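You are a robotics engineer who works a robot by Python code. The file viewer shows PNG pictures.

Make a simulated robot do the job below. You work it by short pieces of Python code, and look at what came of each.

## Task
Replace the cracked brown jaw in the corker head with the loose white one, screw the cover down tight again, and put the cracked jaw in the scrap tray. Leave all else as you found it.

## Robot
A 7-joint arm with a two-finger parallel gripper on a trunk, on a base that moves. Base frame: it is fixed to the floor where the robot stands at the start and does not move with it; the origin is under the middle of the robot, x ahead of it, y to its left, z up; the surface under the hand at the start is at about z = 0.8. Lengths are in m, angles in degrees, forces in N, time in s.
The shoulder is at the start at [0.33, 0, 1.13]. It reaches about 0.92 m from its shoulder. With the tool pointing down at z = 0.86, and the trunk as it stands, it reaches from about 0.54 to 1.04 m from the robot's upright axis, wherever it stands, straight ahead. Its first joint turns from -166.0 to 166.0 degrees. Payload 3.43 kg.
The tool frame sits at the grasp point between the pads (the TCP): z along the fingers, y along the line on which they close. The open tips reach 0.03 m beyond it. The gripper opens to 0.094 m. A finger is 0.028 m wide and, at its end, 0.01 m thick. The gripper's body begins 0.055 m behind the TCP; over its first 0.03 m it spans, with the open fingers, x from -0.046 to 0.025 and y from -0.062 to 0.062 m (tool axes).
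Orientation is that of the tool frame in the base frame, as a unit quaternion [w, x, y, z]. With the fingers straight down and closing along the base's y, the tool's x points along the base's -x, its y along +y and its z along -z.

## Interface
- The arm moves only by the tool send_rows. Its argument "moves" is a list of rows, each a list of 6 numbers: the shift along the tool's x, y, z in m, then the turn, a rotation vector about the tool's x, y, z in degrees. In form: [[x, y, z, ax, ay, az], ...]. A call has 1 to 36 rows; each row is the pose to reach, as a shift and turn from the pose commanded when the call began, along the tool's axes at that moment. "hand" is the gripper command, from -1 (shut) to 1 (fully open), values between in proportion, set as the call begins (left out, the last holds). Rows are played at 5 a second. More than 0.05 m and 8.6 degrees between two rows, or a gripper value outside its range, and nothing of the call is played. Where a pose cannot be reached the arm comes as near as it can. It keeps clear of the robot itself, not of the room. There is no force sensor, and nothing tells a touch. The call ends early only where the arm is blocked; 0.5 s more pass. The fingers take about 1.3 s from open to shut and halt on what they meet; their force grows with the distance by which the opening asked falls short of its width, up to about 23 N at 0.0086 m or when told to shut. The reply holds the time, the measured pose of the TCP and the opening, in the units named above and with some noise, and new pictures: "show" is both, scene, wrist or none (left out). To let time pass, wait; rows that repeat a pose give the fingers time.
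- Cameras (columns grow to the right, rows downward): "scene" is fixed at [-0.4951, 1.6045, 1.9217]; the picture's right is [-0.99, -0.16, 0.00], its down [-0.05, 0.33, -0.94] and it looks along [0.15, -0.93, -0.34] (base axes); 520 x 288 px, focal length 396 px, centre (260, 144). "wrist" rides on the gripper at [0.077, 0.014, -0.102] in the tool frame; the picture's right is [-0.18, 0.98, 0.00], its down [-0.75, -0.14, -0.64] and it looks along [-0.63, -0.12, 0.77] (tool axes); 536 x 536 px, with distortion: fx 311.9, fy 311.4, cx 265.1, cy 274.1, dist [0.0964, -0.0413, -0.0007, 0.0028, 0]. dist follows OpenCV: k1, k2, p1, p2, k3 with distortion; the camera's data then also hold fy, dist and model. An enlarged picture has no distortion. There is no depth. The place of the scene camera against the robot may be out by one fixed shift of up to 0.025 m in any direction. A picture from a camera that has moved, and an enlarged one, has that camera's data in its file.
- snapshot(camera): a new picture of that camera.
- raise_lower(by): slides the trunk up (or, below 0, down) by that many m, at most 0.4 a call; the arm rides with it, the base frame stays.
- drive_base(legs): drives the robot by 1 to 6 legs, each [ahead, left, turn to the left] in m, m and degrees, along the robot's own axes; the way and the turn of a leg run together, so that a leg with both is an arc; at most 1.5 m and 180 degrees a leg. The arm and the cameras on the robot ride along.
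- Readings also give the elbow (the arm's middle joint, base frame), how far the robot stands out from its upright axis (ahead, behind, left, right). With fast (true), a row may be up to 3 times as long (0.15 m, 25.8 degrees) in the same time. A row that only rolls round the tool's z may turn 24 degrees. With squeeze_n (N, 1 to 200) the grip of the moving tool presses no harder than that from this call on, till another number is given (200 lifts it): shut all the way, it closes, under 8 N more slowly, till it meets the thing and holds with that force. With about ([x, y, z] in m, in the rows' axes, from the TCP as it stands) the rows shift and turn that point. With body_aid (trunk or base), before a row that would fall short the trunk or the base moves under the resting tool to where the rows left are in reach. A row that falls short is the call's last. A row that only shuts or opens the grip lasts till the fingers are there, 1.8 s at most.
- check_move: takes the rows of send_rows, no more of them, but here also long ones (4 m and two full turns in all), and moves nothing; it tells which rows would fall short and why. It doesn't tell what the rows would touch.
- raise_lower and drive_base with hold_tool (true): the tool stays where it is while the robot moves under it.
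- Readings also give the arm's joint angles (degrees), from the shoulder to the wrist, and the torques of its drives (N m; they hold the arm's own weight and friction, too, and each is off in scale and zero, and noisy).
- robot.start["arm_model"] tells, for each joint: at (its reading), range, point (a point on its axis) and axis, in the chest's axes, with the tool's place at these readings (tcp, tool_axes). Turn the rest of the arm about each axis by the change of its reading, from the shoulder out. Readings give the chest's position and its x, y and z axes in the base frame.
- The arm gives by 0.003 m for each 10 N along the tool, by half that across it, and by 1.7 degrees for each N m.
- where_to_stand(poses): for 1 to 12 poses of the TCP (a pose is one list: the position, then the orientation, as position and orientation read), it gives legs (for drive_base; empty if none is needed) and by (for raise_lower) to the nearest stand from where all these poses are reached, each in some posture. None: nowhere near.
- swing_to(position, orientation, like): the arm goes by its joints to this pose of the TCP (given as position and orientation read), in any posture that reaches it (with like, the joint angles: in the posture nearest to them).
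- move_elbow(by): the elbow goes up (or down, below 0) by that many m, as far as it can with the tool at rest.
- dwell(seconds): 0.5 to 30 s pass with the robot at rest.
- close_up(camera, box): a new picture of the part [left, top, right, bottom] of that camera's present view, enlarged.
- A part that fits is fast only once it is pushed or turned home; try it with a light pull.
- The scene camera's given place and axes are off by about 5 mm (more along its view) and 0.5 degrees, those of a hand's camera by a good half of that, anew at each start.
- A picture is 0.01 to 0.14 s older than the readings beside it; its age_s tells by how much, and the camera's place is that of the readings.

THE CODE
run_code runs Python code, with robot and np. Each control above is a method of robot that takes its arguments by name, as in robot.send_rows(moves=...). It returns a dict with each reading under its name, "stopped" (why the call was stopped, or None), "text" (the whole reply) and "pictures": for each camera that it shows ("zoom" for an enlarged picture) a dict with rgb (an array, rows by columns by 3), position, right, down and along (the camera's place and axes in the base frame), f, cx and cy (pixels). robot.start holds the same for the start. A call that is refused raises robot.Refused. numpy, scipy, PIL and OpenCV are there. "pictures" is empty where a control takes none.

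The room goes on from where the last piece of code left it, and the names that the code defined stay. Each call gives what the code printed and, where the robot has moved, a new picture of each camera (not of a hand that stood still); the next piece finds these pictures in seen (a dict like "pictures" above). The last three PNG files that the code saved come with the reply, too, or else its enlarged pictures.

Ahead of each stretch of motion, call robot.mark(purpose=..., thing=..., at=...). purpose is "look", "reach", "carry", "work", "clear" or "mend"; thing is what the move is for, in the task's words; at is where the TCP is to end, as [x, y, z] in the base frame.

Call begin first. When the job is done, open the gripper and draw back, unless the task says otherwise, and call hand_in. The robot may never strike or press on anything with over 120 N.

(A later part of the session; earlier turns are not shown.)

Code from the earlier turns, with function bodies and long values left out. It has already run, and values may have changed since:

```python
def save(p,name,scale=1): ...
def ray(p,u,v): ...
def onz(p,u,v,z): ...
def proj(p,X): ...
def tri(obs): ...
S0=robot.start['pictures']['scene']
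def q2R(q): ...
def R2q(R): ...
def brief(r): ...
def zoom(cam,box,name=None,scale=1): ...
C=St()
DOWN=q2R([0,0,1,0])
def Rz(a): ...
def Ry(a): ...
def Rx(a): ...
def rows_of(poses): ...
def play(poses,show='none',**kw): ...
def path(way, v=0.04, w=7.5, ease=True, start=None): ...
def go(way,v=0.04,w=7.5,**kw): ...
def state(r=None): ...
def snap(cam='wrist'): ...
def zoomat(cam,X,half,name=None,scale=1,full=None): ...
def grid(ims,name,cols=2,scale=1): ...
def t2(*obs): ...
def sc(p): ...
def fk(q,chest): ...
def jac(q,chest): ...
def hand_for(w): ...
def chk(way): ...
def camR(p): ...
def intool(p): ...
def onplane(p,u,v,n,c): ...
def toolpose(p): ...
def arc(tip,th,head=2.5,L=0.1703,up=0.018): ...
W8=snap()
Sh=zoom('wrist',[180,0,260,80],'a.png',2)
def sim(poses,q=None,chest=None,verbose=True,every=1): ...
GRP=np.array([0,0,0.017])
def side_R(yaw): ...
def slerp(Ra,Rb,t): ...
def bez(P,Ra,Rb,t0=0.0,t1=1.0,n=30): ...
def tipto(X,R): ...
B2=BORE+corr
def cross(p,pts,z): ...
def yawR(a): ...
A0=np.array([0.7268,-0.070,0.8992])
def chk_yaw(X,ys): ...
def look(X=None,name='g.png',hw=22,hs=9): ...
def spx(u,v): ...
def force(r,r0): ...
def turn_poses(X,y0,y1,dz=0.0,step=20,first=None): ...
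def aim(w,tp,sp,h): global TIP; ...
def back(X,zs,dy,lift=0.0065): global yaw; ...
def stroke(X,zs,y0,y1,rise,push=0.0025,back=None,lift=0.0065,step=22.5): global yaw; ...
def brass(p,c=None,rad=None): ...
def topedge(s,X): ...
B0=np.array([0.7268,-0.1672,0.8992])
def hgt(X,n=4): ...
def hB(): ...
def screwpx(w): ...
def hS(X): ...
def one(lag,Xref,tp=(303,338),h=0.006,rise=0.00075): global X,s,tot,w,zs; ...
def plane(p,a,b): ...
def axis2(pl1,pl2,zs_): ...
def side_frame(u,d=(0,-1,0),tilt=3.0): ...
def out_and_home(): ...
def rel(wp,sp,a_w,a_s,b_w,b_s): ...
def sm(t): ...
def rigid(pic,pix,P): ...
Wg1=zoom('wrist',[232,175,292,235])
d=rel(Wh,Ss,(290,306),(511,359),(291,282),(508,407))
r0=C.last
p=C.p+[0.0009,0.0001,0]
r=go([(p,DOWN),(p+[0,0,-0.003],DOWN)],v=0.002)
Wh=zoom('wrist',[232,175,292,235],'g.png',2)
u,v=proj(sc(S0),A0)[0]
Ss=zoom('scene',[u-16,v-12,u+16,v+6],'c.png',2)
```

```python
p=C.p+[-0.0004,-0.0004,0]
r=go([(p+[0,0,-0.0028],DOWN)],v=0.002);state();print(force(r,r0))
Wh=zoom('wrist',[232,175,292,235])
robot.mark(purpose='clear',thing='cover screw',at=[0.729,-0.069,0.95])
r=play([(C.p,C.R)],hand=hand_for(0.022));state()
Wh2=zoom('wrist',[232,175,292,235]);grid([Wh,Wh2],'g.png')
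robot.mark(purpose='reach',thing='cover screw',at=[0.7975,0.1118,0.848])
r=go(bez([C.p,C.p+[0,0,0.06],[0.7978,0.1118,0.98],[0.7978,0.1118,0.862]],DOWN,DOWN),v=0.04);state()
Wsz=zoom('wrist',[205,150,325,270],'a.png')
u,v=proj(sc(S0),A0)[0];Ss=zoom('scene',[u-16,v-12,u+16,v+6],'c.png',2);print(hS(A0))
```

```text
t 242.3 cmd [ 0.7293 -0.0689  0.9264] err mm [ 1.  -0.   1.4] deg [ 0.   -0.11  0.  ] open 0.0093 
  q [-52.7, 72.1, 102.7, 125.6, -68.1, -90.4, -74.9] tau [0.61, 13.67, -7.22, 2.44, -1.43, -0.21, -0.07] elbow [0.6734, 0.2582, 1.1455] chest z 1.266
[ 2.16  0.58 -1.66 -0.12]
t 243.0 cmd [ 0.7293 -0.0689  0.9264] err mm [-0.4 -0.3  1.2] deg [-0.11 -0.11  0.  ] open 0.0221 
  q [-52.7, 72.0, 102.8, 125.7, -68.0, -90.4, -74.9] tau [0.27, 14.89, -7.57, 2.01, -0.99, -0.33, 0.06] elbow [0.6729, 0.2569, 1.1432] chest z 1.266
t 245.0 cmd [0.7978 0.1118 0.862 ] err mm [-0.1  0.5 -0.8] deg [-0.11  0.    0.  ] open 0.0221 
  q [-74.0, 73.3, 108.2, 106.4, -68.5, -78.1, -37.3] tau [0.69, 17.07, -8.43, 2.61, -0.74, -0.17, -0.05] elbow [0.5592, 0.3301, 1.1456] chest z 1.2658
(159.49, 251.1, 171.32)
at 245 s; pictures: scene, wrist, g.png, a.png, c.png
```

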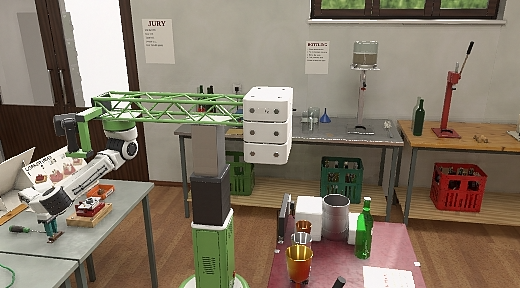

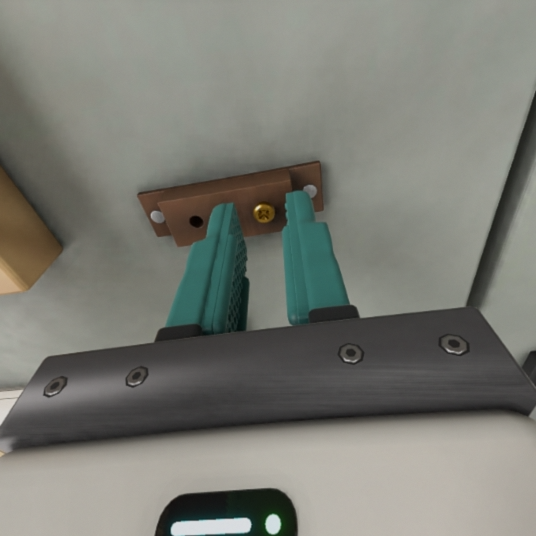

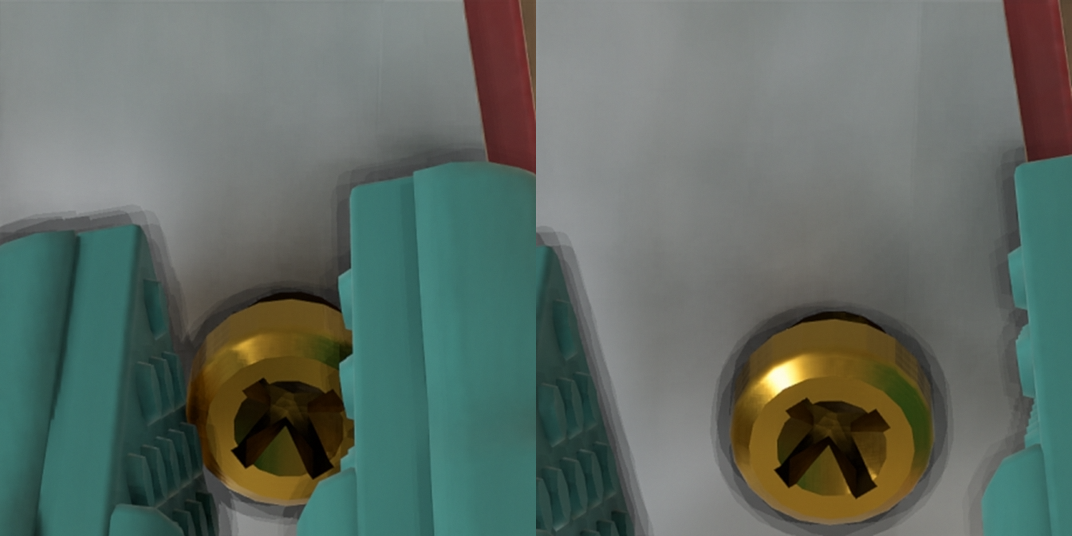

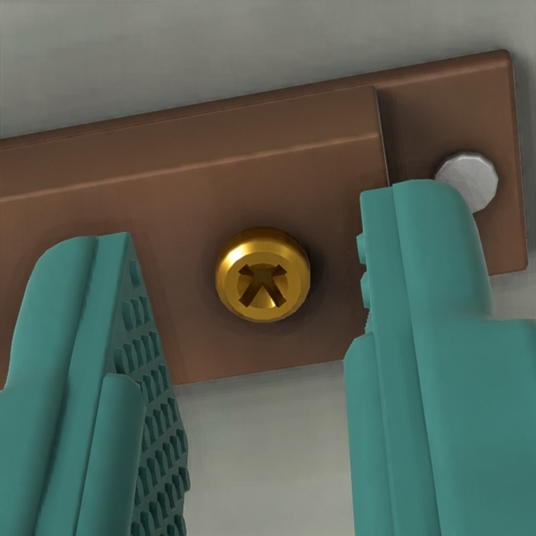

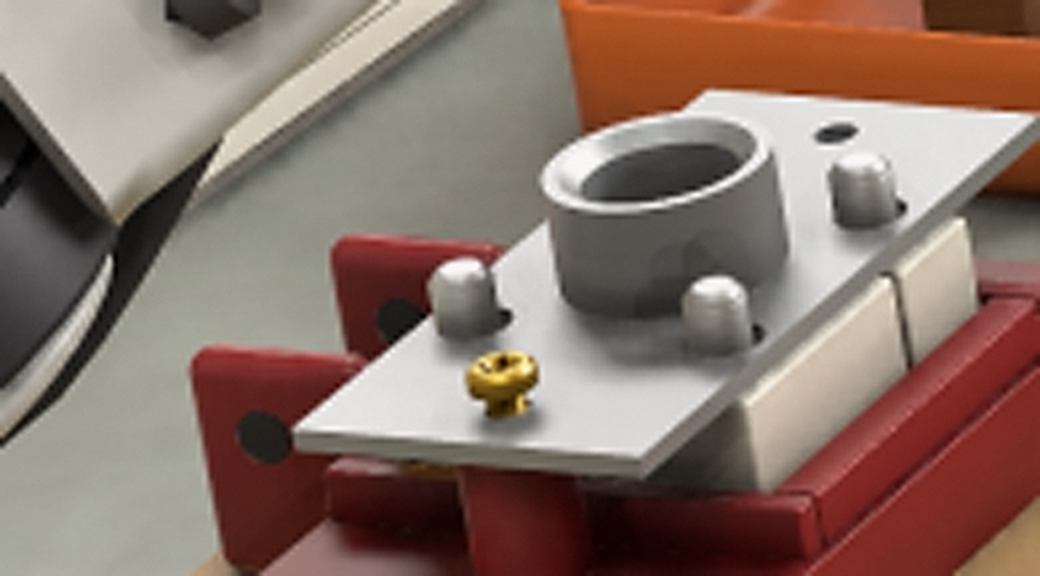

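```python
TIP=np.array([0,0,0.035])
I=intool(Wsz);st=onz(I,262,287,0.0392);print(st)
d=C.R@(np.array([st[0]+0.0004,st[1]+0.0004,0]));r0=C.last
r=go([([C.p[0]+d[0],C.p[1]+d[1],0.8478],DOWN)],v=0.008);state();print(force(r,r0))
Wg0=zoom('wrist',[232,185,292,245])
r=play([(C.p,C.R)],hand=-1);state();print(force(r,r0))
Wg=zoom('wrist',[232,185,292,245])
robot.mark(purpose='carry',thing='cover screw',at=[0.727,-0.166,0.927])
r=go([(C.p+[0,0,0.018],DOWN)],v=0.009);state()
Wg1=zoom('wrist',[232,175,292,235])
assert 0.008<r['opening']<0.011
r=go(bez([C.p,C.p+[0,0,0.12],[0.7272,-0.1662,1.03],[0.7272,-0.1662,0.939]],DOWN,DOWN),v=0.04);state()
Wh=zoom('wrist',[232,175,292,235]);grid([Wg0,Wg,Wg1,Wh],'g.png')
u,v=proj(sc(S0),B0)[0];Ss=zoom('scene',[u-16,v-12,u+16,v+6],'c.png',2)
```

```text
[-0.0005 -0.0011  0.0392]
t 245.9 cmd [0.7979 0.1111 0.8478] err mm [-0.  -0.7  2.3] deg [0. 0. 0.] open 0.0221 
  q [-73.8, 72.2, 109.0, 105.3, -67.3, -77.3, -37.1] tau [0.4, 17.05, -7.7, 2.22, -0.84, -0.16, 0.11] elbow [0.5631, 0.3292, 1.1404] chest z 1.2658
[0.45 0.23 0.77 0.14]
t 246.9 cmd [0.7979 0.1111 0.8478] err mm [ 0.1 -0.6  1.9] deg [0. 0. 0.] open 0.0092 
  q [-73.8, 72.2, 109.0, 105.2, -67.3, -77.3, -37.0] tau [0.42, 17.49, -8.7, 1.96, -0.86, -0.28, 0.0] elbow [0.5631, 0.3292, 1.1404] chest z 1.2658
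[ 0.39 -0.38 -1.32  0.03]
t 248.1 cmd [0.7979 0.1111 0.8658] err mm [-0.5  0.8  1.3] deg [0. 0. 0.] open 0.0092 
  q [-74.3, 73.5, 107.6, 107.0, -68.7, -78.8, -37.4] tau [1.32, 17.63, -8.9, 2.78, -0.93, -0.36, 0.01] elbow [0.5595, 0.3287, 1.1511] chest z 1.2658
t 250.9 cmd [ 0.7272 -0.1662  0.939 ] err mm [-0.5 -1.7  3.2] deg [-0.11  0.    0.  ] open 0.0093 
  q [-33.7, 71.8, 97.7, 120.7, -70.4, -92.8, -87.8] tau [1.23, 15.27, -7.98, 1.48, -0.71, -0.11, -0.02] elbow [0.7423, 0.1654, 1.1445] chest z 1.2642
at 251 s; pictures: scene, wrist, g.png, c.png
```

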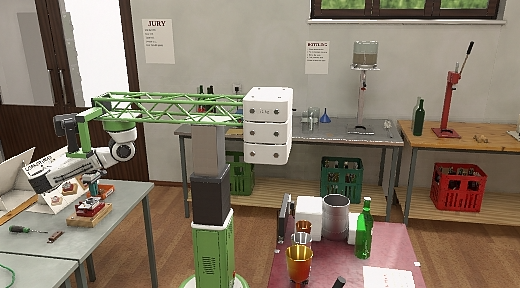

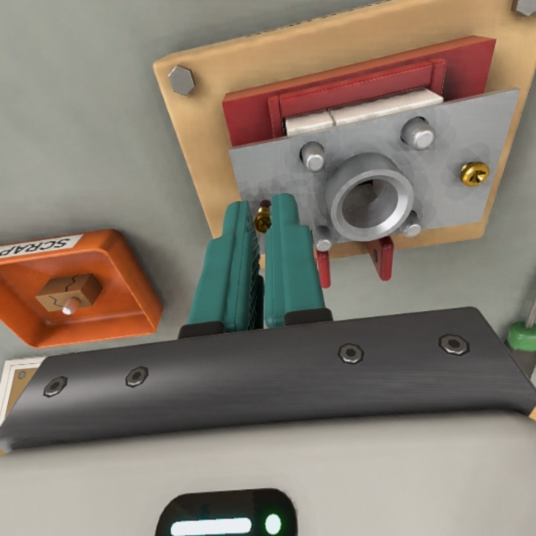

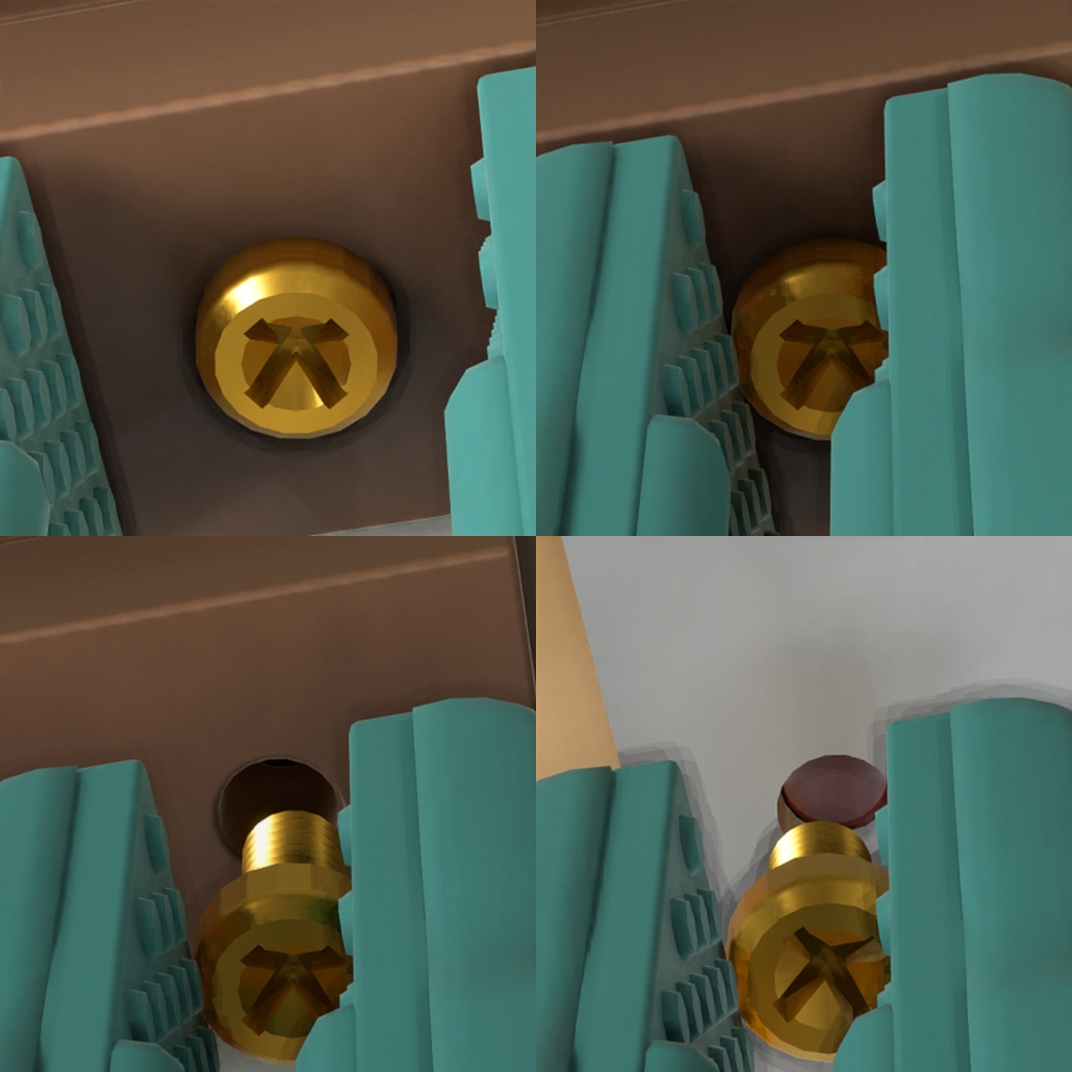

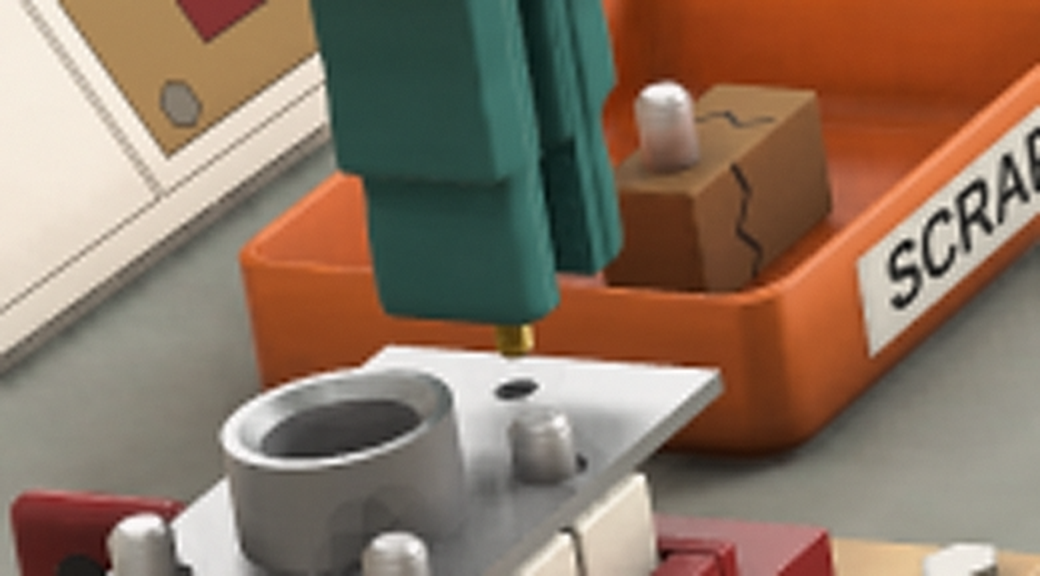

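```python
d=rel(Wh,Ss,(286,329),(516,346),(300,273),(517,389))
TIP=np.array([0,0,0.039]);r0=C.last
p=C.p+[d[0],d[1],0]
r=go([(p+[0,0,-0.003],DOWN),(p+[0,0,d[2]+0.0012],DOWN)],v=0.004);state();print(force(r,r0))
Wh=zoom('wrist',[232,175,292,235],'g.png',2)
u,v=proj(sc(S0),B0)[0];Ss=zoom('scene',[u-16,v-12,u+16,v+6],'c.png',2)
```

```text
tip [ 0.7247 -0.1667  0.9051] [0.0, 0.0] in tool [ 0.0024 -0.0004  0.0367] hole [ 0.7255 -0.1661  0.8971] [0.0001, 0.0001] hole-tip mm [ 0.79  0.59 -8.01]
t 251.7 cmd [ 0.728  -0.1656  0.9322] err mm [-0.7 -1.1  2.1] deg [0. 0. 0.] open 0.0093 
  q [-33.8, 71.6, 99.1, 120.0, -69.6, -91.6, -87.4] tau [0.28, 15.89, -8.58, 2.0, -0.8, -0.25, -0.01] elbow [0.7418, 0.1645, 1.1431] chest z 1.2661
[-0.3  -0.75 -2.69  0.  ]
at 252 s; pictures: scene, wrist, g.png, c.png
```

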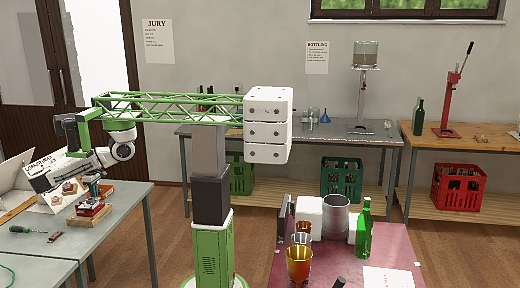

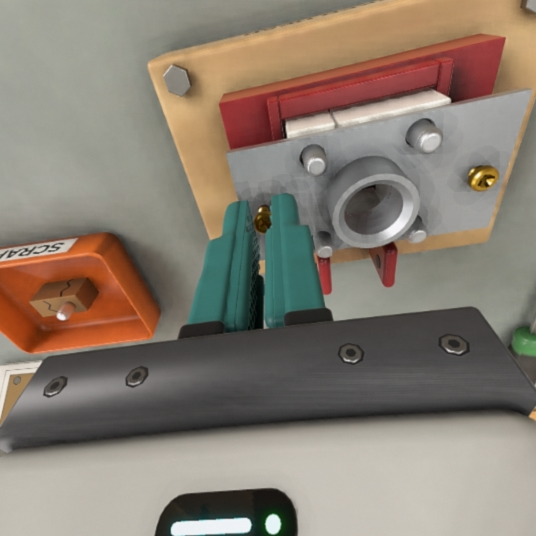

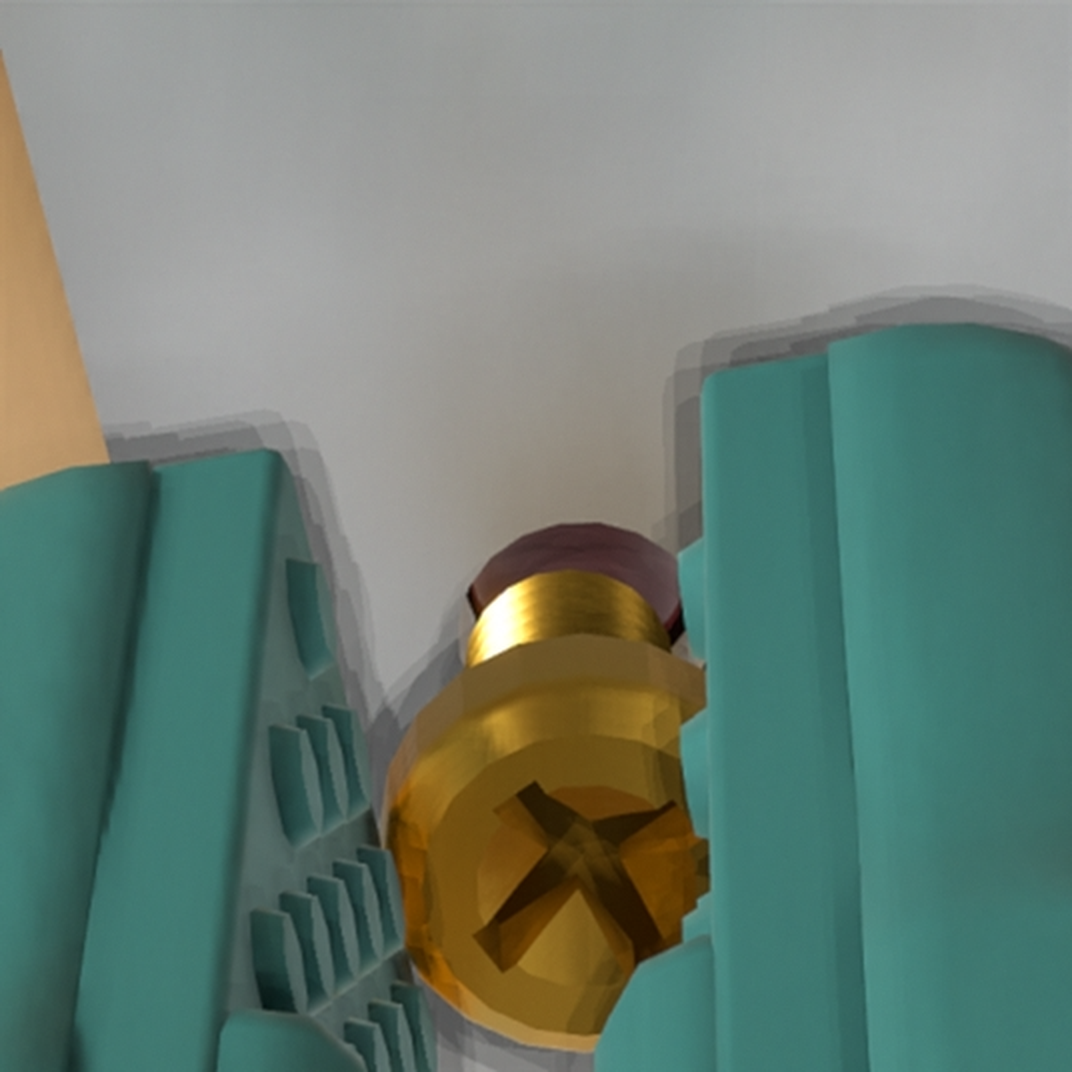

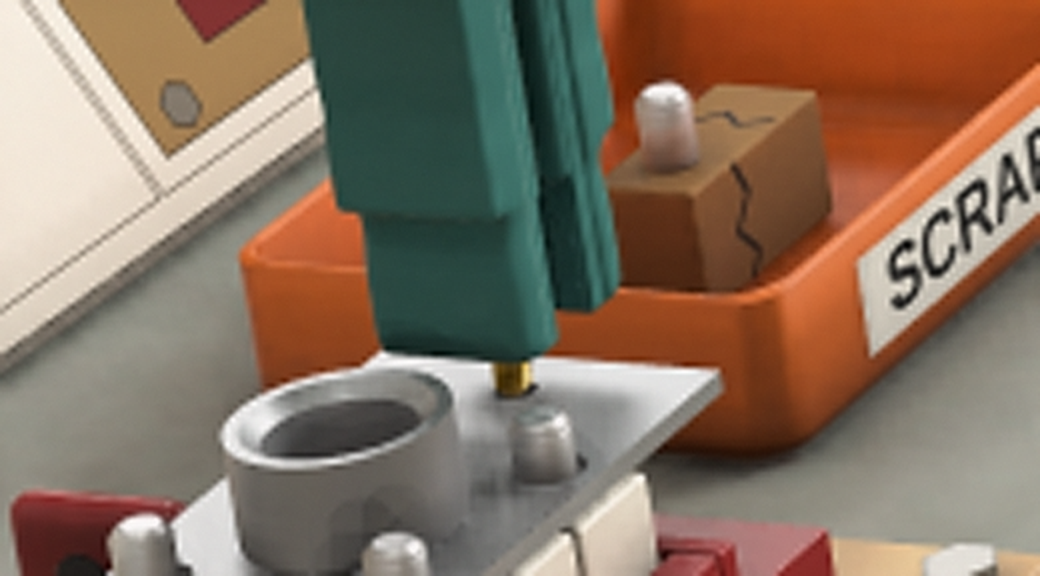

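```python
p=C.p+[-0.0003,0.0003,0]
r=go([(p+[0,0,-0.0015],DOWN),(p+[0,0,-0.0056],DOWN)],v=0.002);state();print(force(r,r0))
Wh=zoom('wrist',[232,175,292,235],'g.png',2)
u,v=proj(sc(S0),B0)[0];Ss=zoom('scene',[u-16,v-12,u+16,v+6],'c.png',2)
```

```text
t 252.8 cmd [ 0.7277 -0.1653  0.9266] err mm [-1.  -0.8  2. ] deg [-0.23  0.    0.  ] open 0.0093 
  q [-34.1, 71.1, 99.7, 119.7, -68.9, -91.1, -87.1] tau [0.42, 15.69, -6.94, 1.96, -0.85, -0.91, -0.03] elbow [0.7413, 0.1636, 1.141] chest z 1.2661
[ 0.92 -3.23  0.25 -0.  ]
at 253 s; pictures: scene, wrist, g.png, c.png
```

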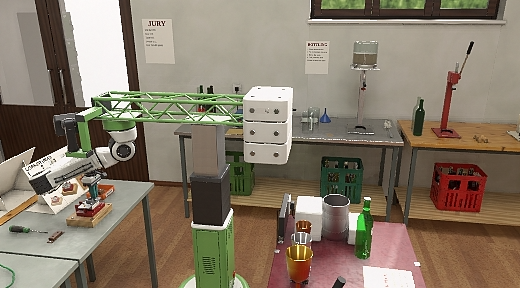

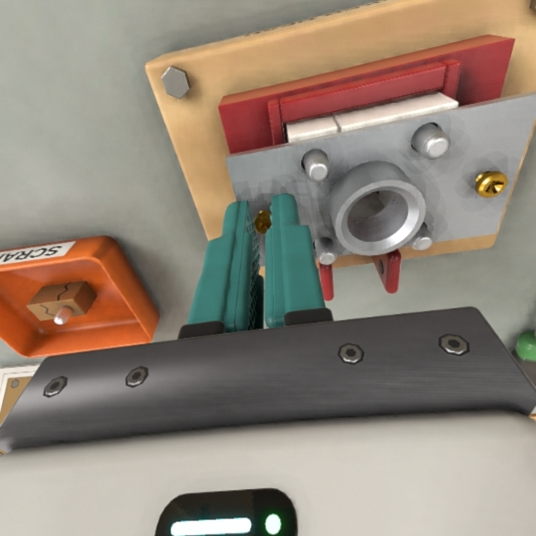

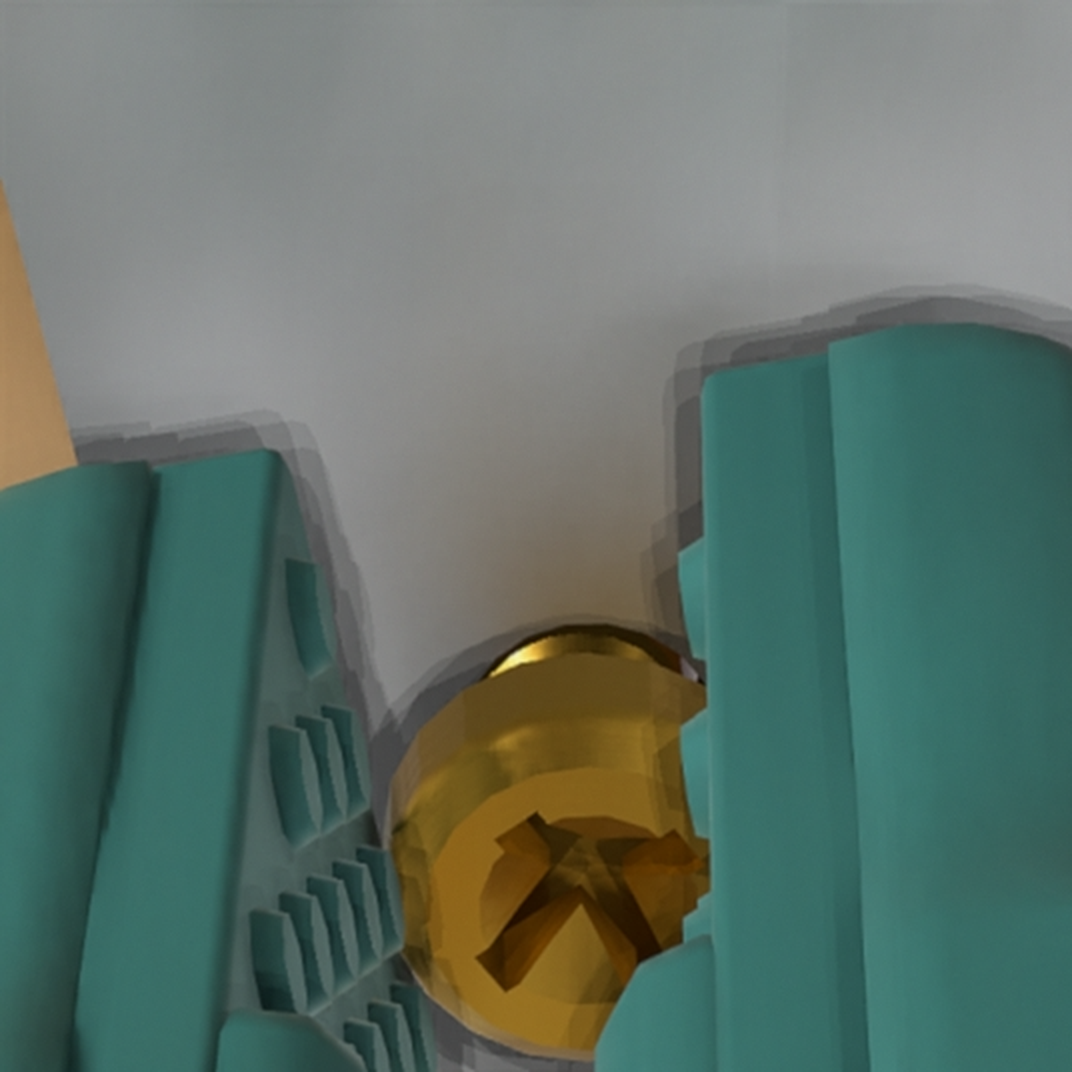

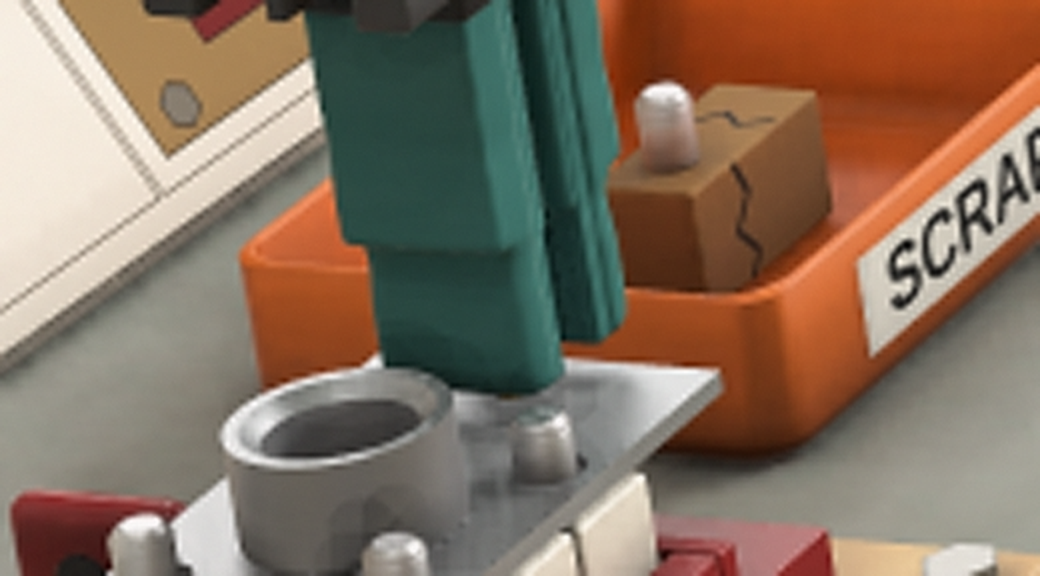

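```python
robot.mark(purpose='clear',thing='cover screw',at=[0.7277,-0.166,0.96])
r=play([(C.p+[0.0002,-0.0007,0],DOWN)]*3,hand=hand_for(0.022));state()
Wh2=zoom('wrist',[232,175,292,235],'g.png')
r=go([(C.p+[0,0,0.03],DOWN)],v=0.02)
robot.mark(purpose='reach',thing='screwdriver',at=[1.028,0.0745,0.832])
Rg=Rz(2.5)@DOWN
r=go(bez([C.p,C.p+[0.03,0.1,0.06],[1.0,0.0745,0.98],[1.028,0.0745,0.872]],DOWN,Rg),v=0.045,hand=hand_for(0.056));state()
W4b=zoom('wrist',[130,0,430,300],'a.png',2)
u,v=proj(sc(S0),[0.727,-0.118,0.895])[0];Sk=zoom('scene',[u-22,v-14,u+22,v+10],'c.png',2);print(hS(A0),hS(B0))
```

```text
t 253.9 cmd [ 0.7279 -0.166   0.9266] err mm [-0.4  0.1  1.1] deg [-0.23 -0.11  0.  ] open 0.0221 
  q [-34.0, 71.0, 99.7, 119.8, -68.8, -91.1, -87.2] tau [0.63, 16.31, -8.51, 2.13, -0.83, -0.25, 0.02] elbow [0.7413, 0.1636, 1.141] chest z 1.2661
t 257.6 cmd [1.028  0.0745 0.872 ] err mm [-2.1  0.5 -1. ] deg [-0.11 -0.    0.02] open 0.0564 
  q [-39.3, 71.9, 91.4, 54.3, -76.1, -78.4, -19.0] tau [0.27, 24.53, -6.69, 1.24, -0.75, -0.13, -0.06] elbow [0.7265, 0.1944, 1.1478] chest z 1.2675
(159.46, 250.89, 171.49) (152.81, 255.99, 163.43)
at 258 s; pictures: scene, wrist, g.png, a.png, c.png
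```

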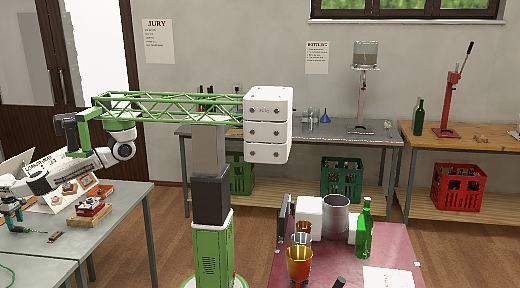

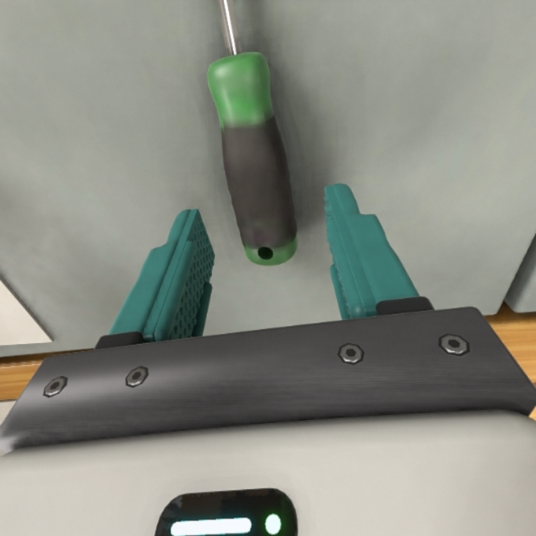

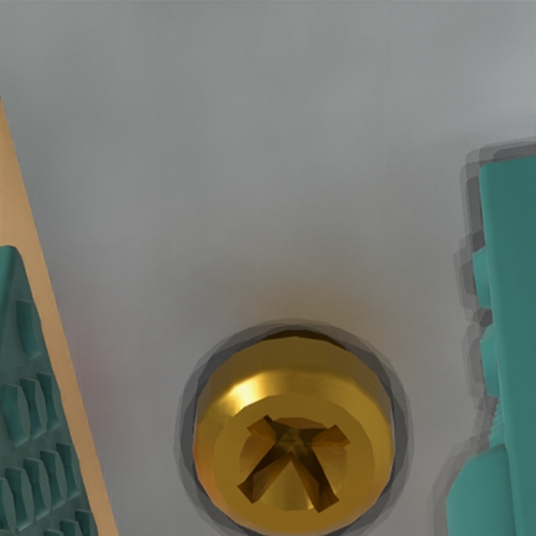

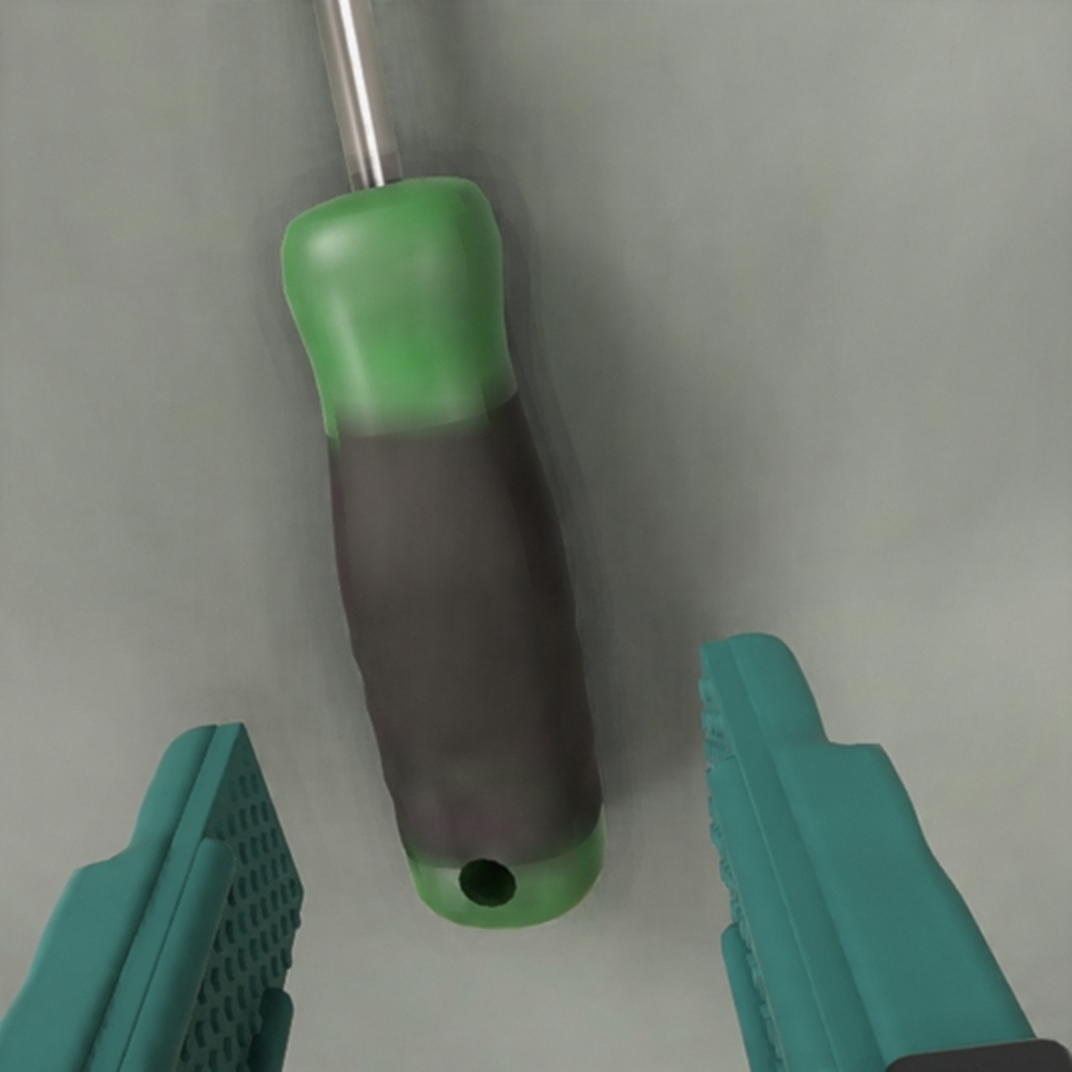

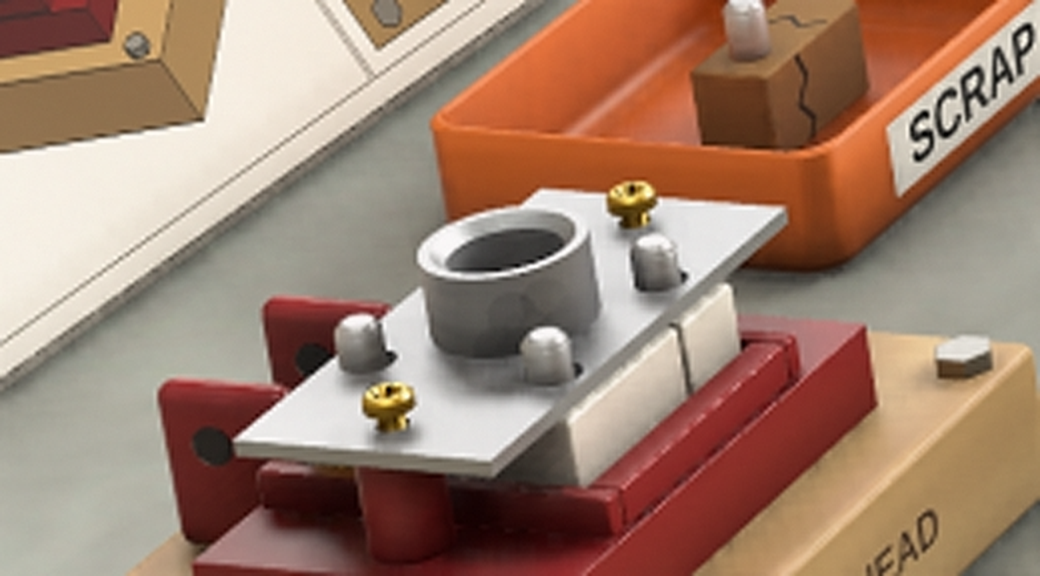

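```python
I=intool(W4b);zt=0.871-0.816
l=onz(I,358/2,650/2,zt);rr=onz(I,578/2,620/2,zt);print((l+rr)/2,'root',onz(I,377/2,183/2,zt+0.004),'shaft',onz(I,345/2,0,zt+0.005))
I8=intool(Sh);print('first grip root',onz(I8,600/2,765/2,0.021))
root=onz(I,377/2,183/2,zt+0.004);mid=(l+rr)/2
d=C.R@np.array([root[0]-0.0627,mid[1]+0.0004,0]);print(d)
r=go([([C.p[0]+d[0]-0.001,C.p[1]+d[1],0.8318],Rg)],v=0.02);state()
r=play([(C.p,C.R)],hand=-1);state()
W8b=snap();grid([W8,W8b],'g.png')
```

```text
[ 0.0087 -0.0015  0.055 ] root [ 0.0637 -0.0015  0.059 ] shaft [ 0.0804 -0.001   0.06  ]
first grip root [ 0.0661 -0.0012  0.021 ]
[-0.001  -0.0011  0.    ]
t 258.7 cmd [1.026  0.0734 0.8318] err mm [-1.8  0.2  1.2] deg [-0.11 -0.    0.02] open 0.0564 
  q [-37.5, 69.6, 93.6, 50.0, -76.3, -74.3, -17.5] tau [0.38, 24.84, -6.96, 1.38, -0.76, -0.21, -0.1] elbow [0.7283, 0.1804, 1.1355] chest z 1.2665
t 260.3 cmd [1.026  0.0734 0.8318] err mm [-1.4  0.4  1.2] deg [-0.11 -0.12  0.02] open 0.0331 
  q [-37.5, 69.6, 93.5, 49.9, -76.3, -74.3, -17.4] tau [0.7, 26.21, -7.44, 1.93, -0.76, -0.25, 0.04] elbow [0.7283, 0.1804, 1.1355] chest z 1.2665
at 260 s; pictures: scene, wrist, g.png
```

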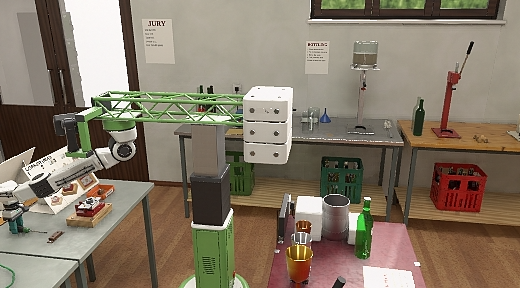

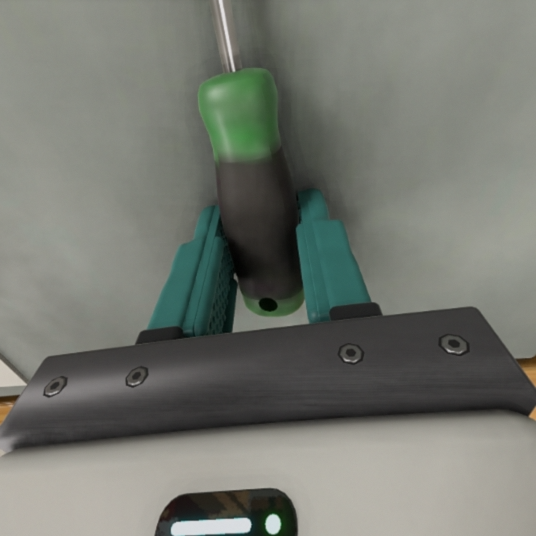

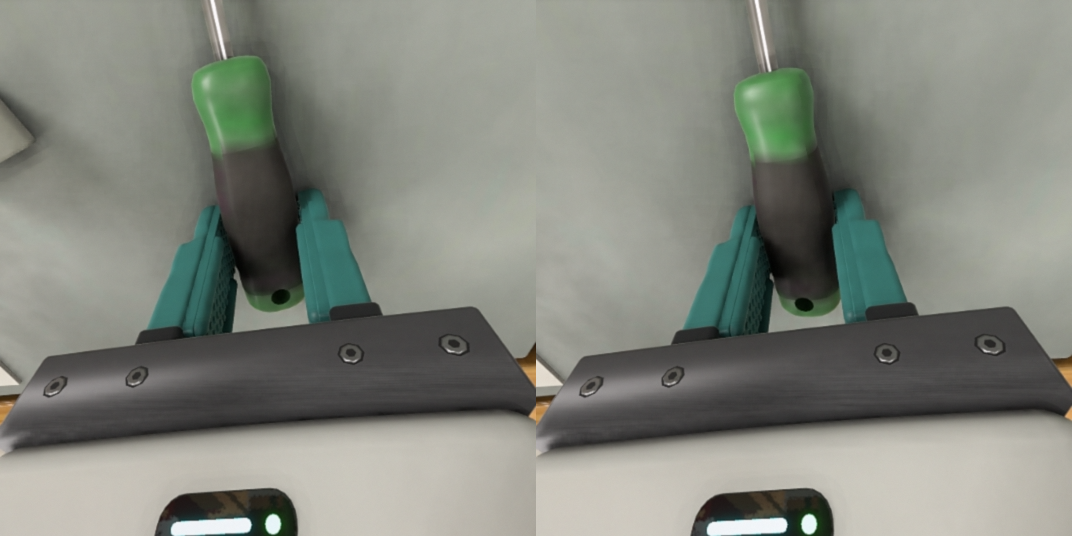

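```python
I=intool(W8b);print(onz(I,233,69,0.021),onz(I,220,0,0.0225),onz(intool(W8),224,57,0.021),onz(intool(W8),212,0,0.0225))
TIP=np.array([0.1643,0.0008,0.0265]);ax=(TIP-GRP)/np.linalg.norm(TIP-GRP)
Rs=side_R(-90);P1=B2+[0,0,0.015]-Rs@TIP
robot.mark(purpose='carry',thing='screwdriver',at=[0.743,-0.098,1.003])
way=bez([C.p,[1.02,0.08,1.02],[0.78,0.0,1.2],P1],C.R,Rs,0.1,0.95)
r=play(path(way));state()
Sx=zoom('scene',[70,180,120,215],'c.png',2)
```

```text
[0.0631 0.0007 0.021 ] [0.0795 0.0009 0.0225] [ 0.0666 -0.0013  0.021 ] [ 0.08   -0.0014  0.0225]
t 265.4 cmd [ 0.7271 -0.0976  1.0961] err mm [ 0.7 -0.9  0.6] deg [-0.16  0.12 -0.05] open 0.0331 
  q [-94.9, 25.6, 93.3, 122.2, -110.1, -79.9, 61.2] tau [0.21, 4.36, -3.83, 5.02, -1.16, 0.36, 0.11] elbow [0.4536, 0.1628, 0.9318] chest z 1.2657
at 265 s; pictures: scene, wrist, c.png
```

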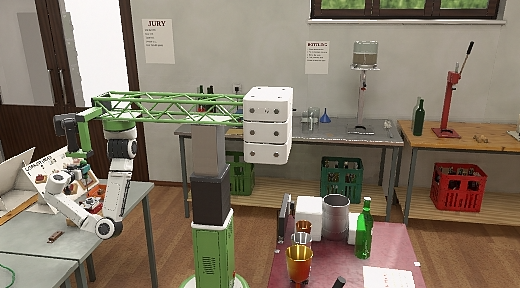

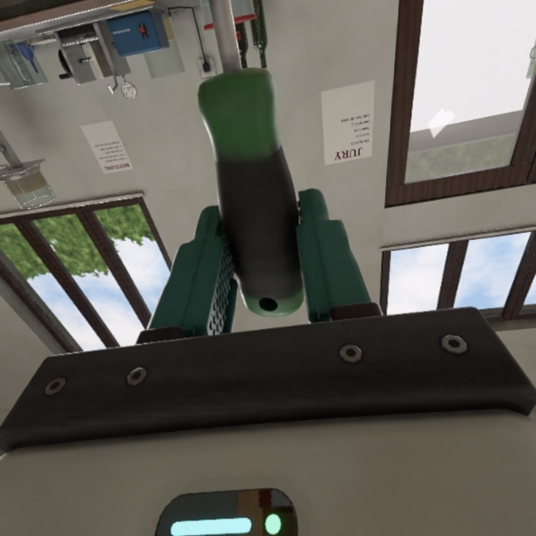

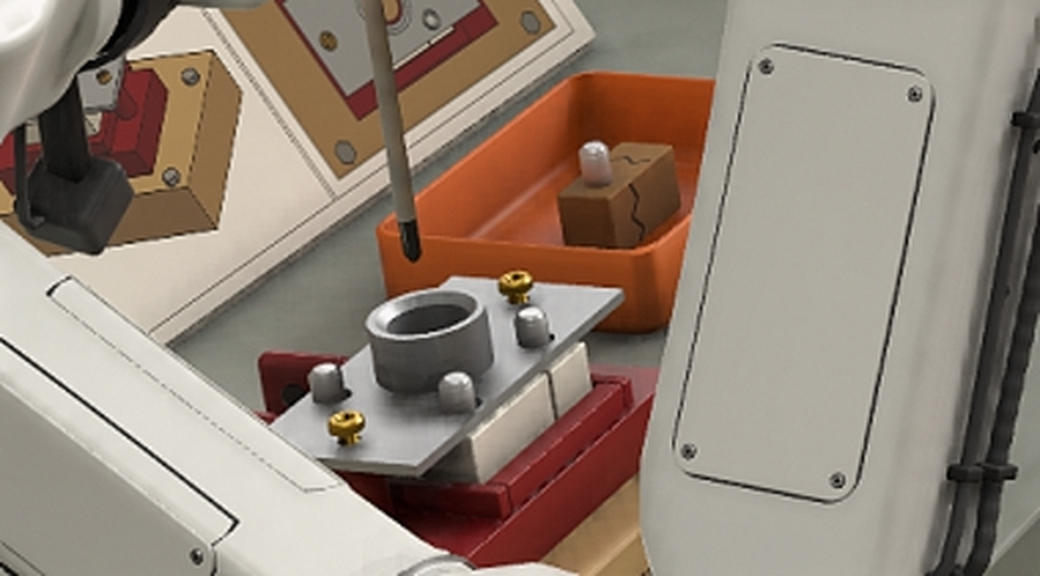

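```python
r0=C.last
Rl=Ry(6)@Rs;B3=B2+[-0.001,-0.0005,0]
r=go([tipto([B3[0],B3[1],0.90],Rs),tipto([B3[0],B3[1],0.86],Rs),tipto([B3[0],B3[1],0.8385],Rl)],v=0.018,w=3);state()
robot.mark(purpose='reach',thing='screwdriver',at=[0.7514,-0.1155,1.011])
r=play([(C.p,C.R)],hand=hand_for(0.085));state()
Wa3=snap();Sx=zoom('scene',[65,165,125,215],'c.png',2)
```

```text
t 267.1 cmd [ 0.7434 -0.0981  1.0032] err mm [-0.3  0.9  1.4] deg [ 0.02  0.03 -0.06] open 0.0331 
  q [-104.8, 23.0, 106.2, 109.5, -107.8, -83.7, 71.6] tau [0.29, 3.09, -2.93, 6.6, -0.66, -0.06, -0.12] elbow [0.4339, 0.1393, 0.9208] chest z 1.2678
t 268.5 cmd [ 0.7434 -0.0981  1.0032] err mm [ 0.4 -0.1  0.6] deg [-0.21 -0.09  0.07] open 0.0848 
  q [-105.0, 22.9, 106.4, 109.3, -107.9, -83.7, 71.8] tau [0.54, 3.22, -3.58, 6.94, -1.0, -0.1, -0.01] elbow [0.4297, 0.1398, 0.9202] chest z 1.2677
at 269 s; pictures: scene, wrist, c.png
```

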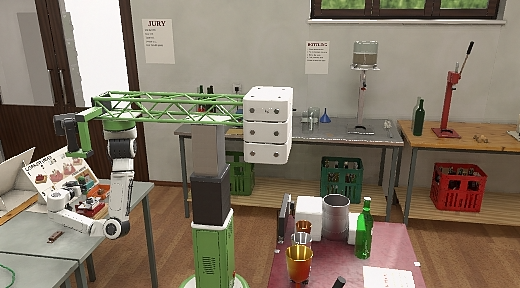

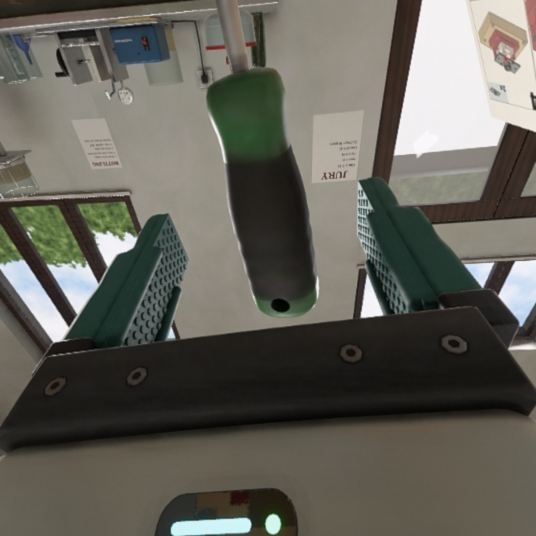

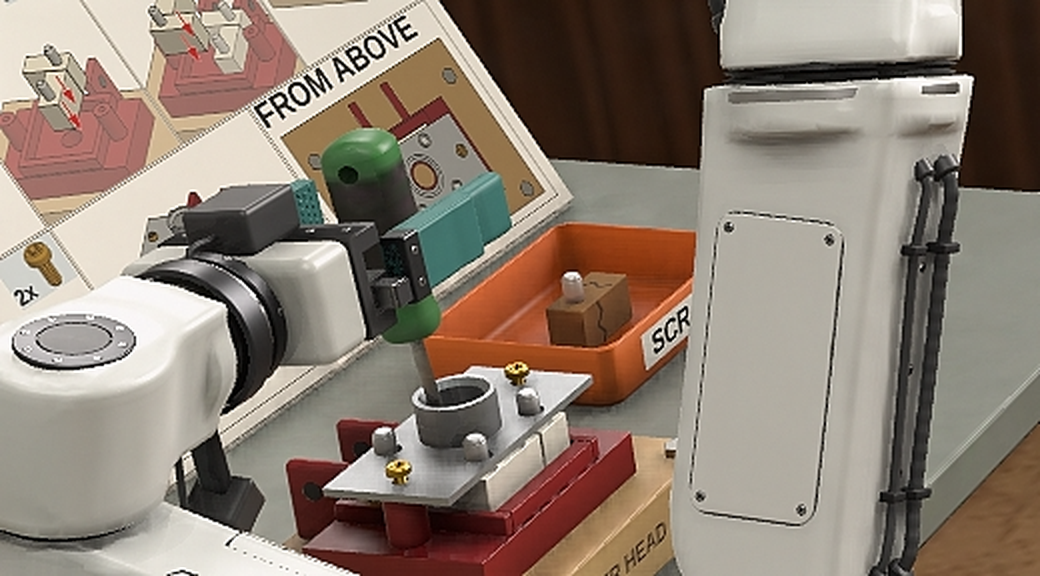

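```python
import inspect
TP=np.array([0.7268,-0.1165,0.84]); Rt=Ry(7)@Rz(-90)@DOWN
G0=C.p+C.R@GRP; G1=TP-Rt[:,2]*0.156 + Rt@np.array([0.001,0.0030,0])
print(G0,G1,G1-Rt@GRP)
way=[]
for k in range(1,13):
    s=k/12;R=slerp(C.R,Rt,s);G=G0+(G1-G0)*s*s
    way.append((G-R@GRP,R))
ps=path(way);print(len(ps))
print(robot.check_move(moves=rows_of(ps))['text'][:600])
s=zoom('scene',[200,60,330,190],'s.png')
w=snap('wrist') if False else None
```

```text
[ 0.7433 -0.1151  1.0022] [ 0.7488 -0.1155  0.9945] [ 0.7509 -0.1155  1.0113]
13
every row is in reach
at 269 s; pictures: scene, wrist, s.png
```

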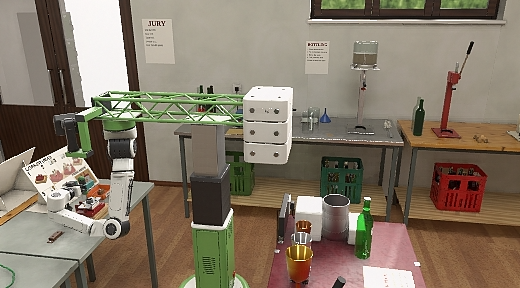

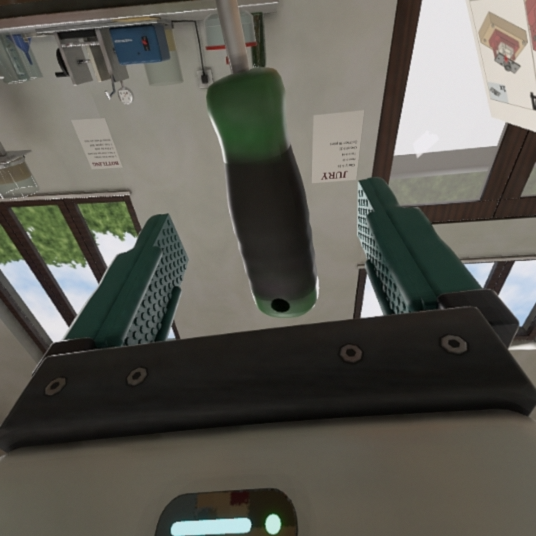

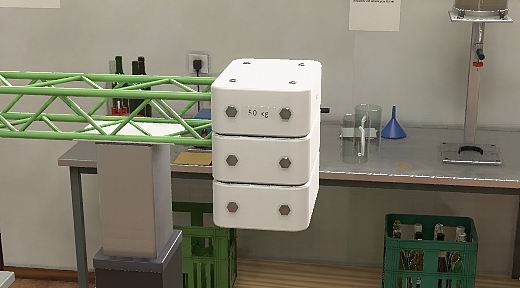

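```python
robot.mark(purpose='reach',thing='screwdriver',at=[float(x) for x in ps[-1][0]])
r=play(ps,hand=hand_for(0.07));state()
w=zoom('wrist',[150,80,410,340],'w.png')
u,v=proj(sc(S0),C.p)[0]
s=zoom('scene',[u-45,v-20,u+45,v+45],'s.png')
```

```text
t 271.6 cmd [ 0.7509 -0.1155  1.0113] err mm [-0.4 -0.7  1. ] deg [-0.06  0.21  0.33] open 0.0696 
  q [-41.1, 75.5, 89.6, 118.4, -84.5, -98.6, 12.4] tau [1.64, 16.75, -8.73, 0.97, -0.92, -0.39, -0.07] elbow [0.7254, 0.2073, 1.1751] chest z 1.2671
at 272 s; pictures: scene, wrist, w.png, s.png
```

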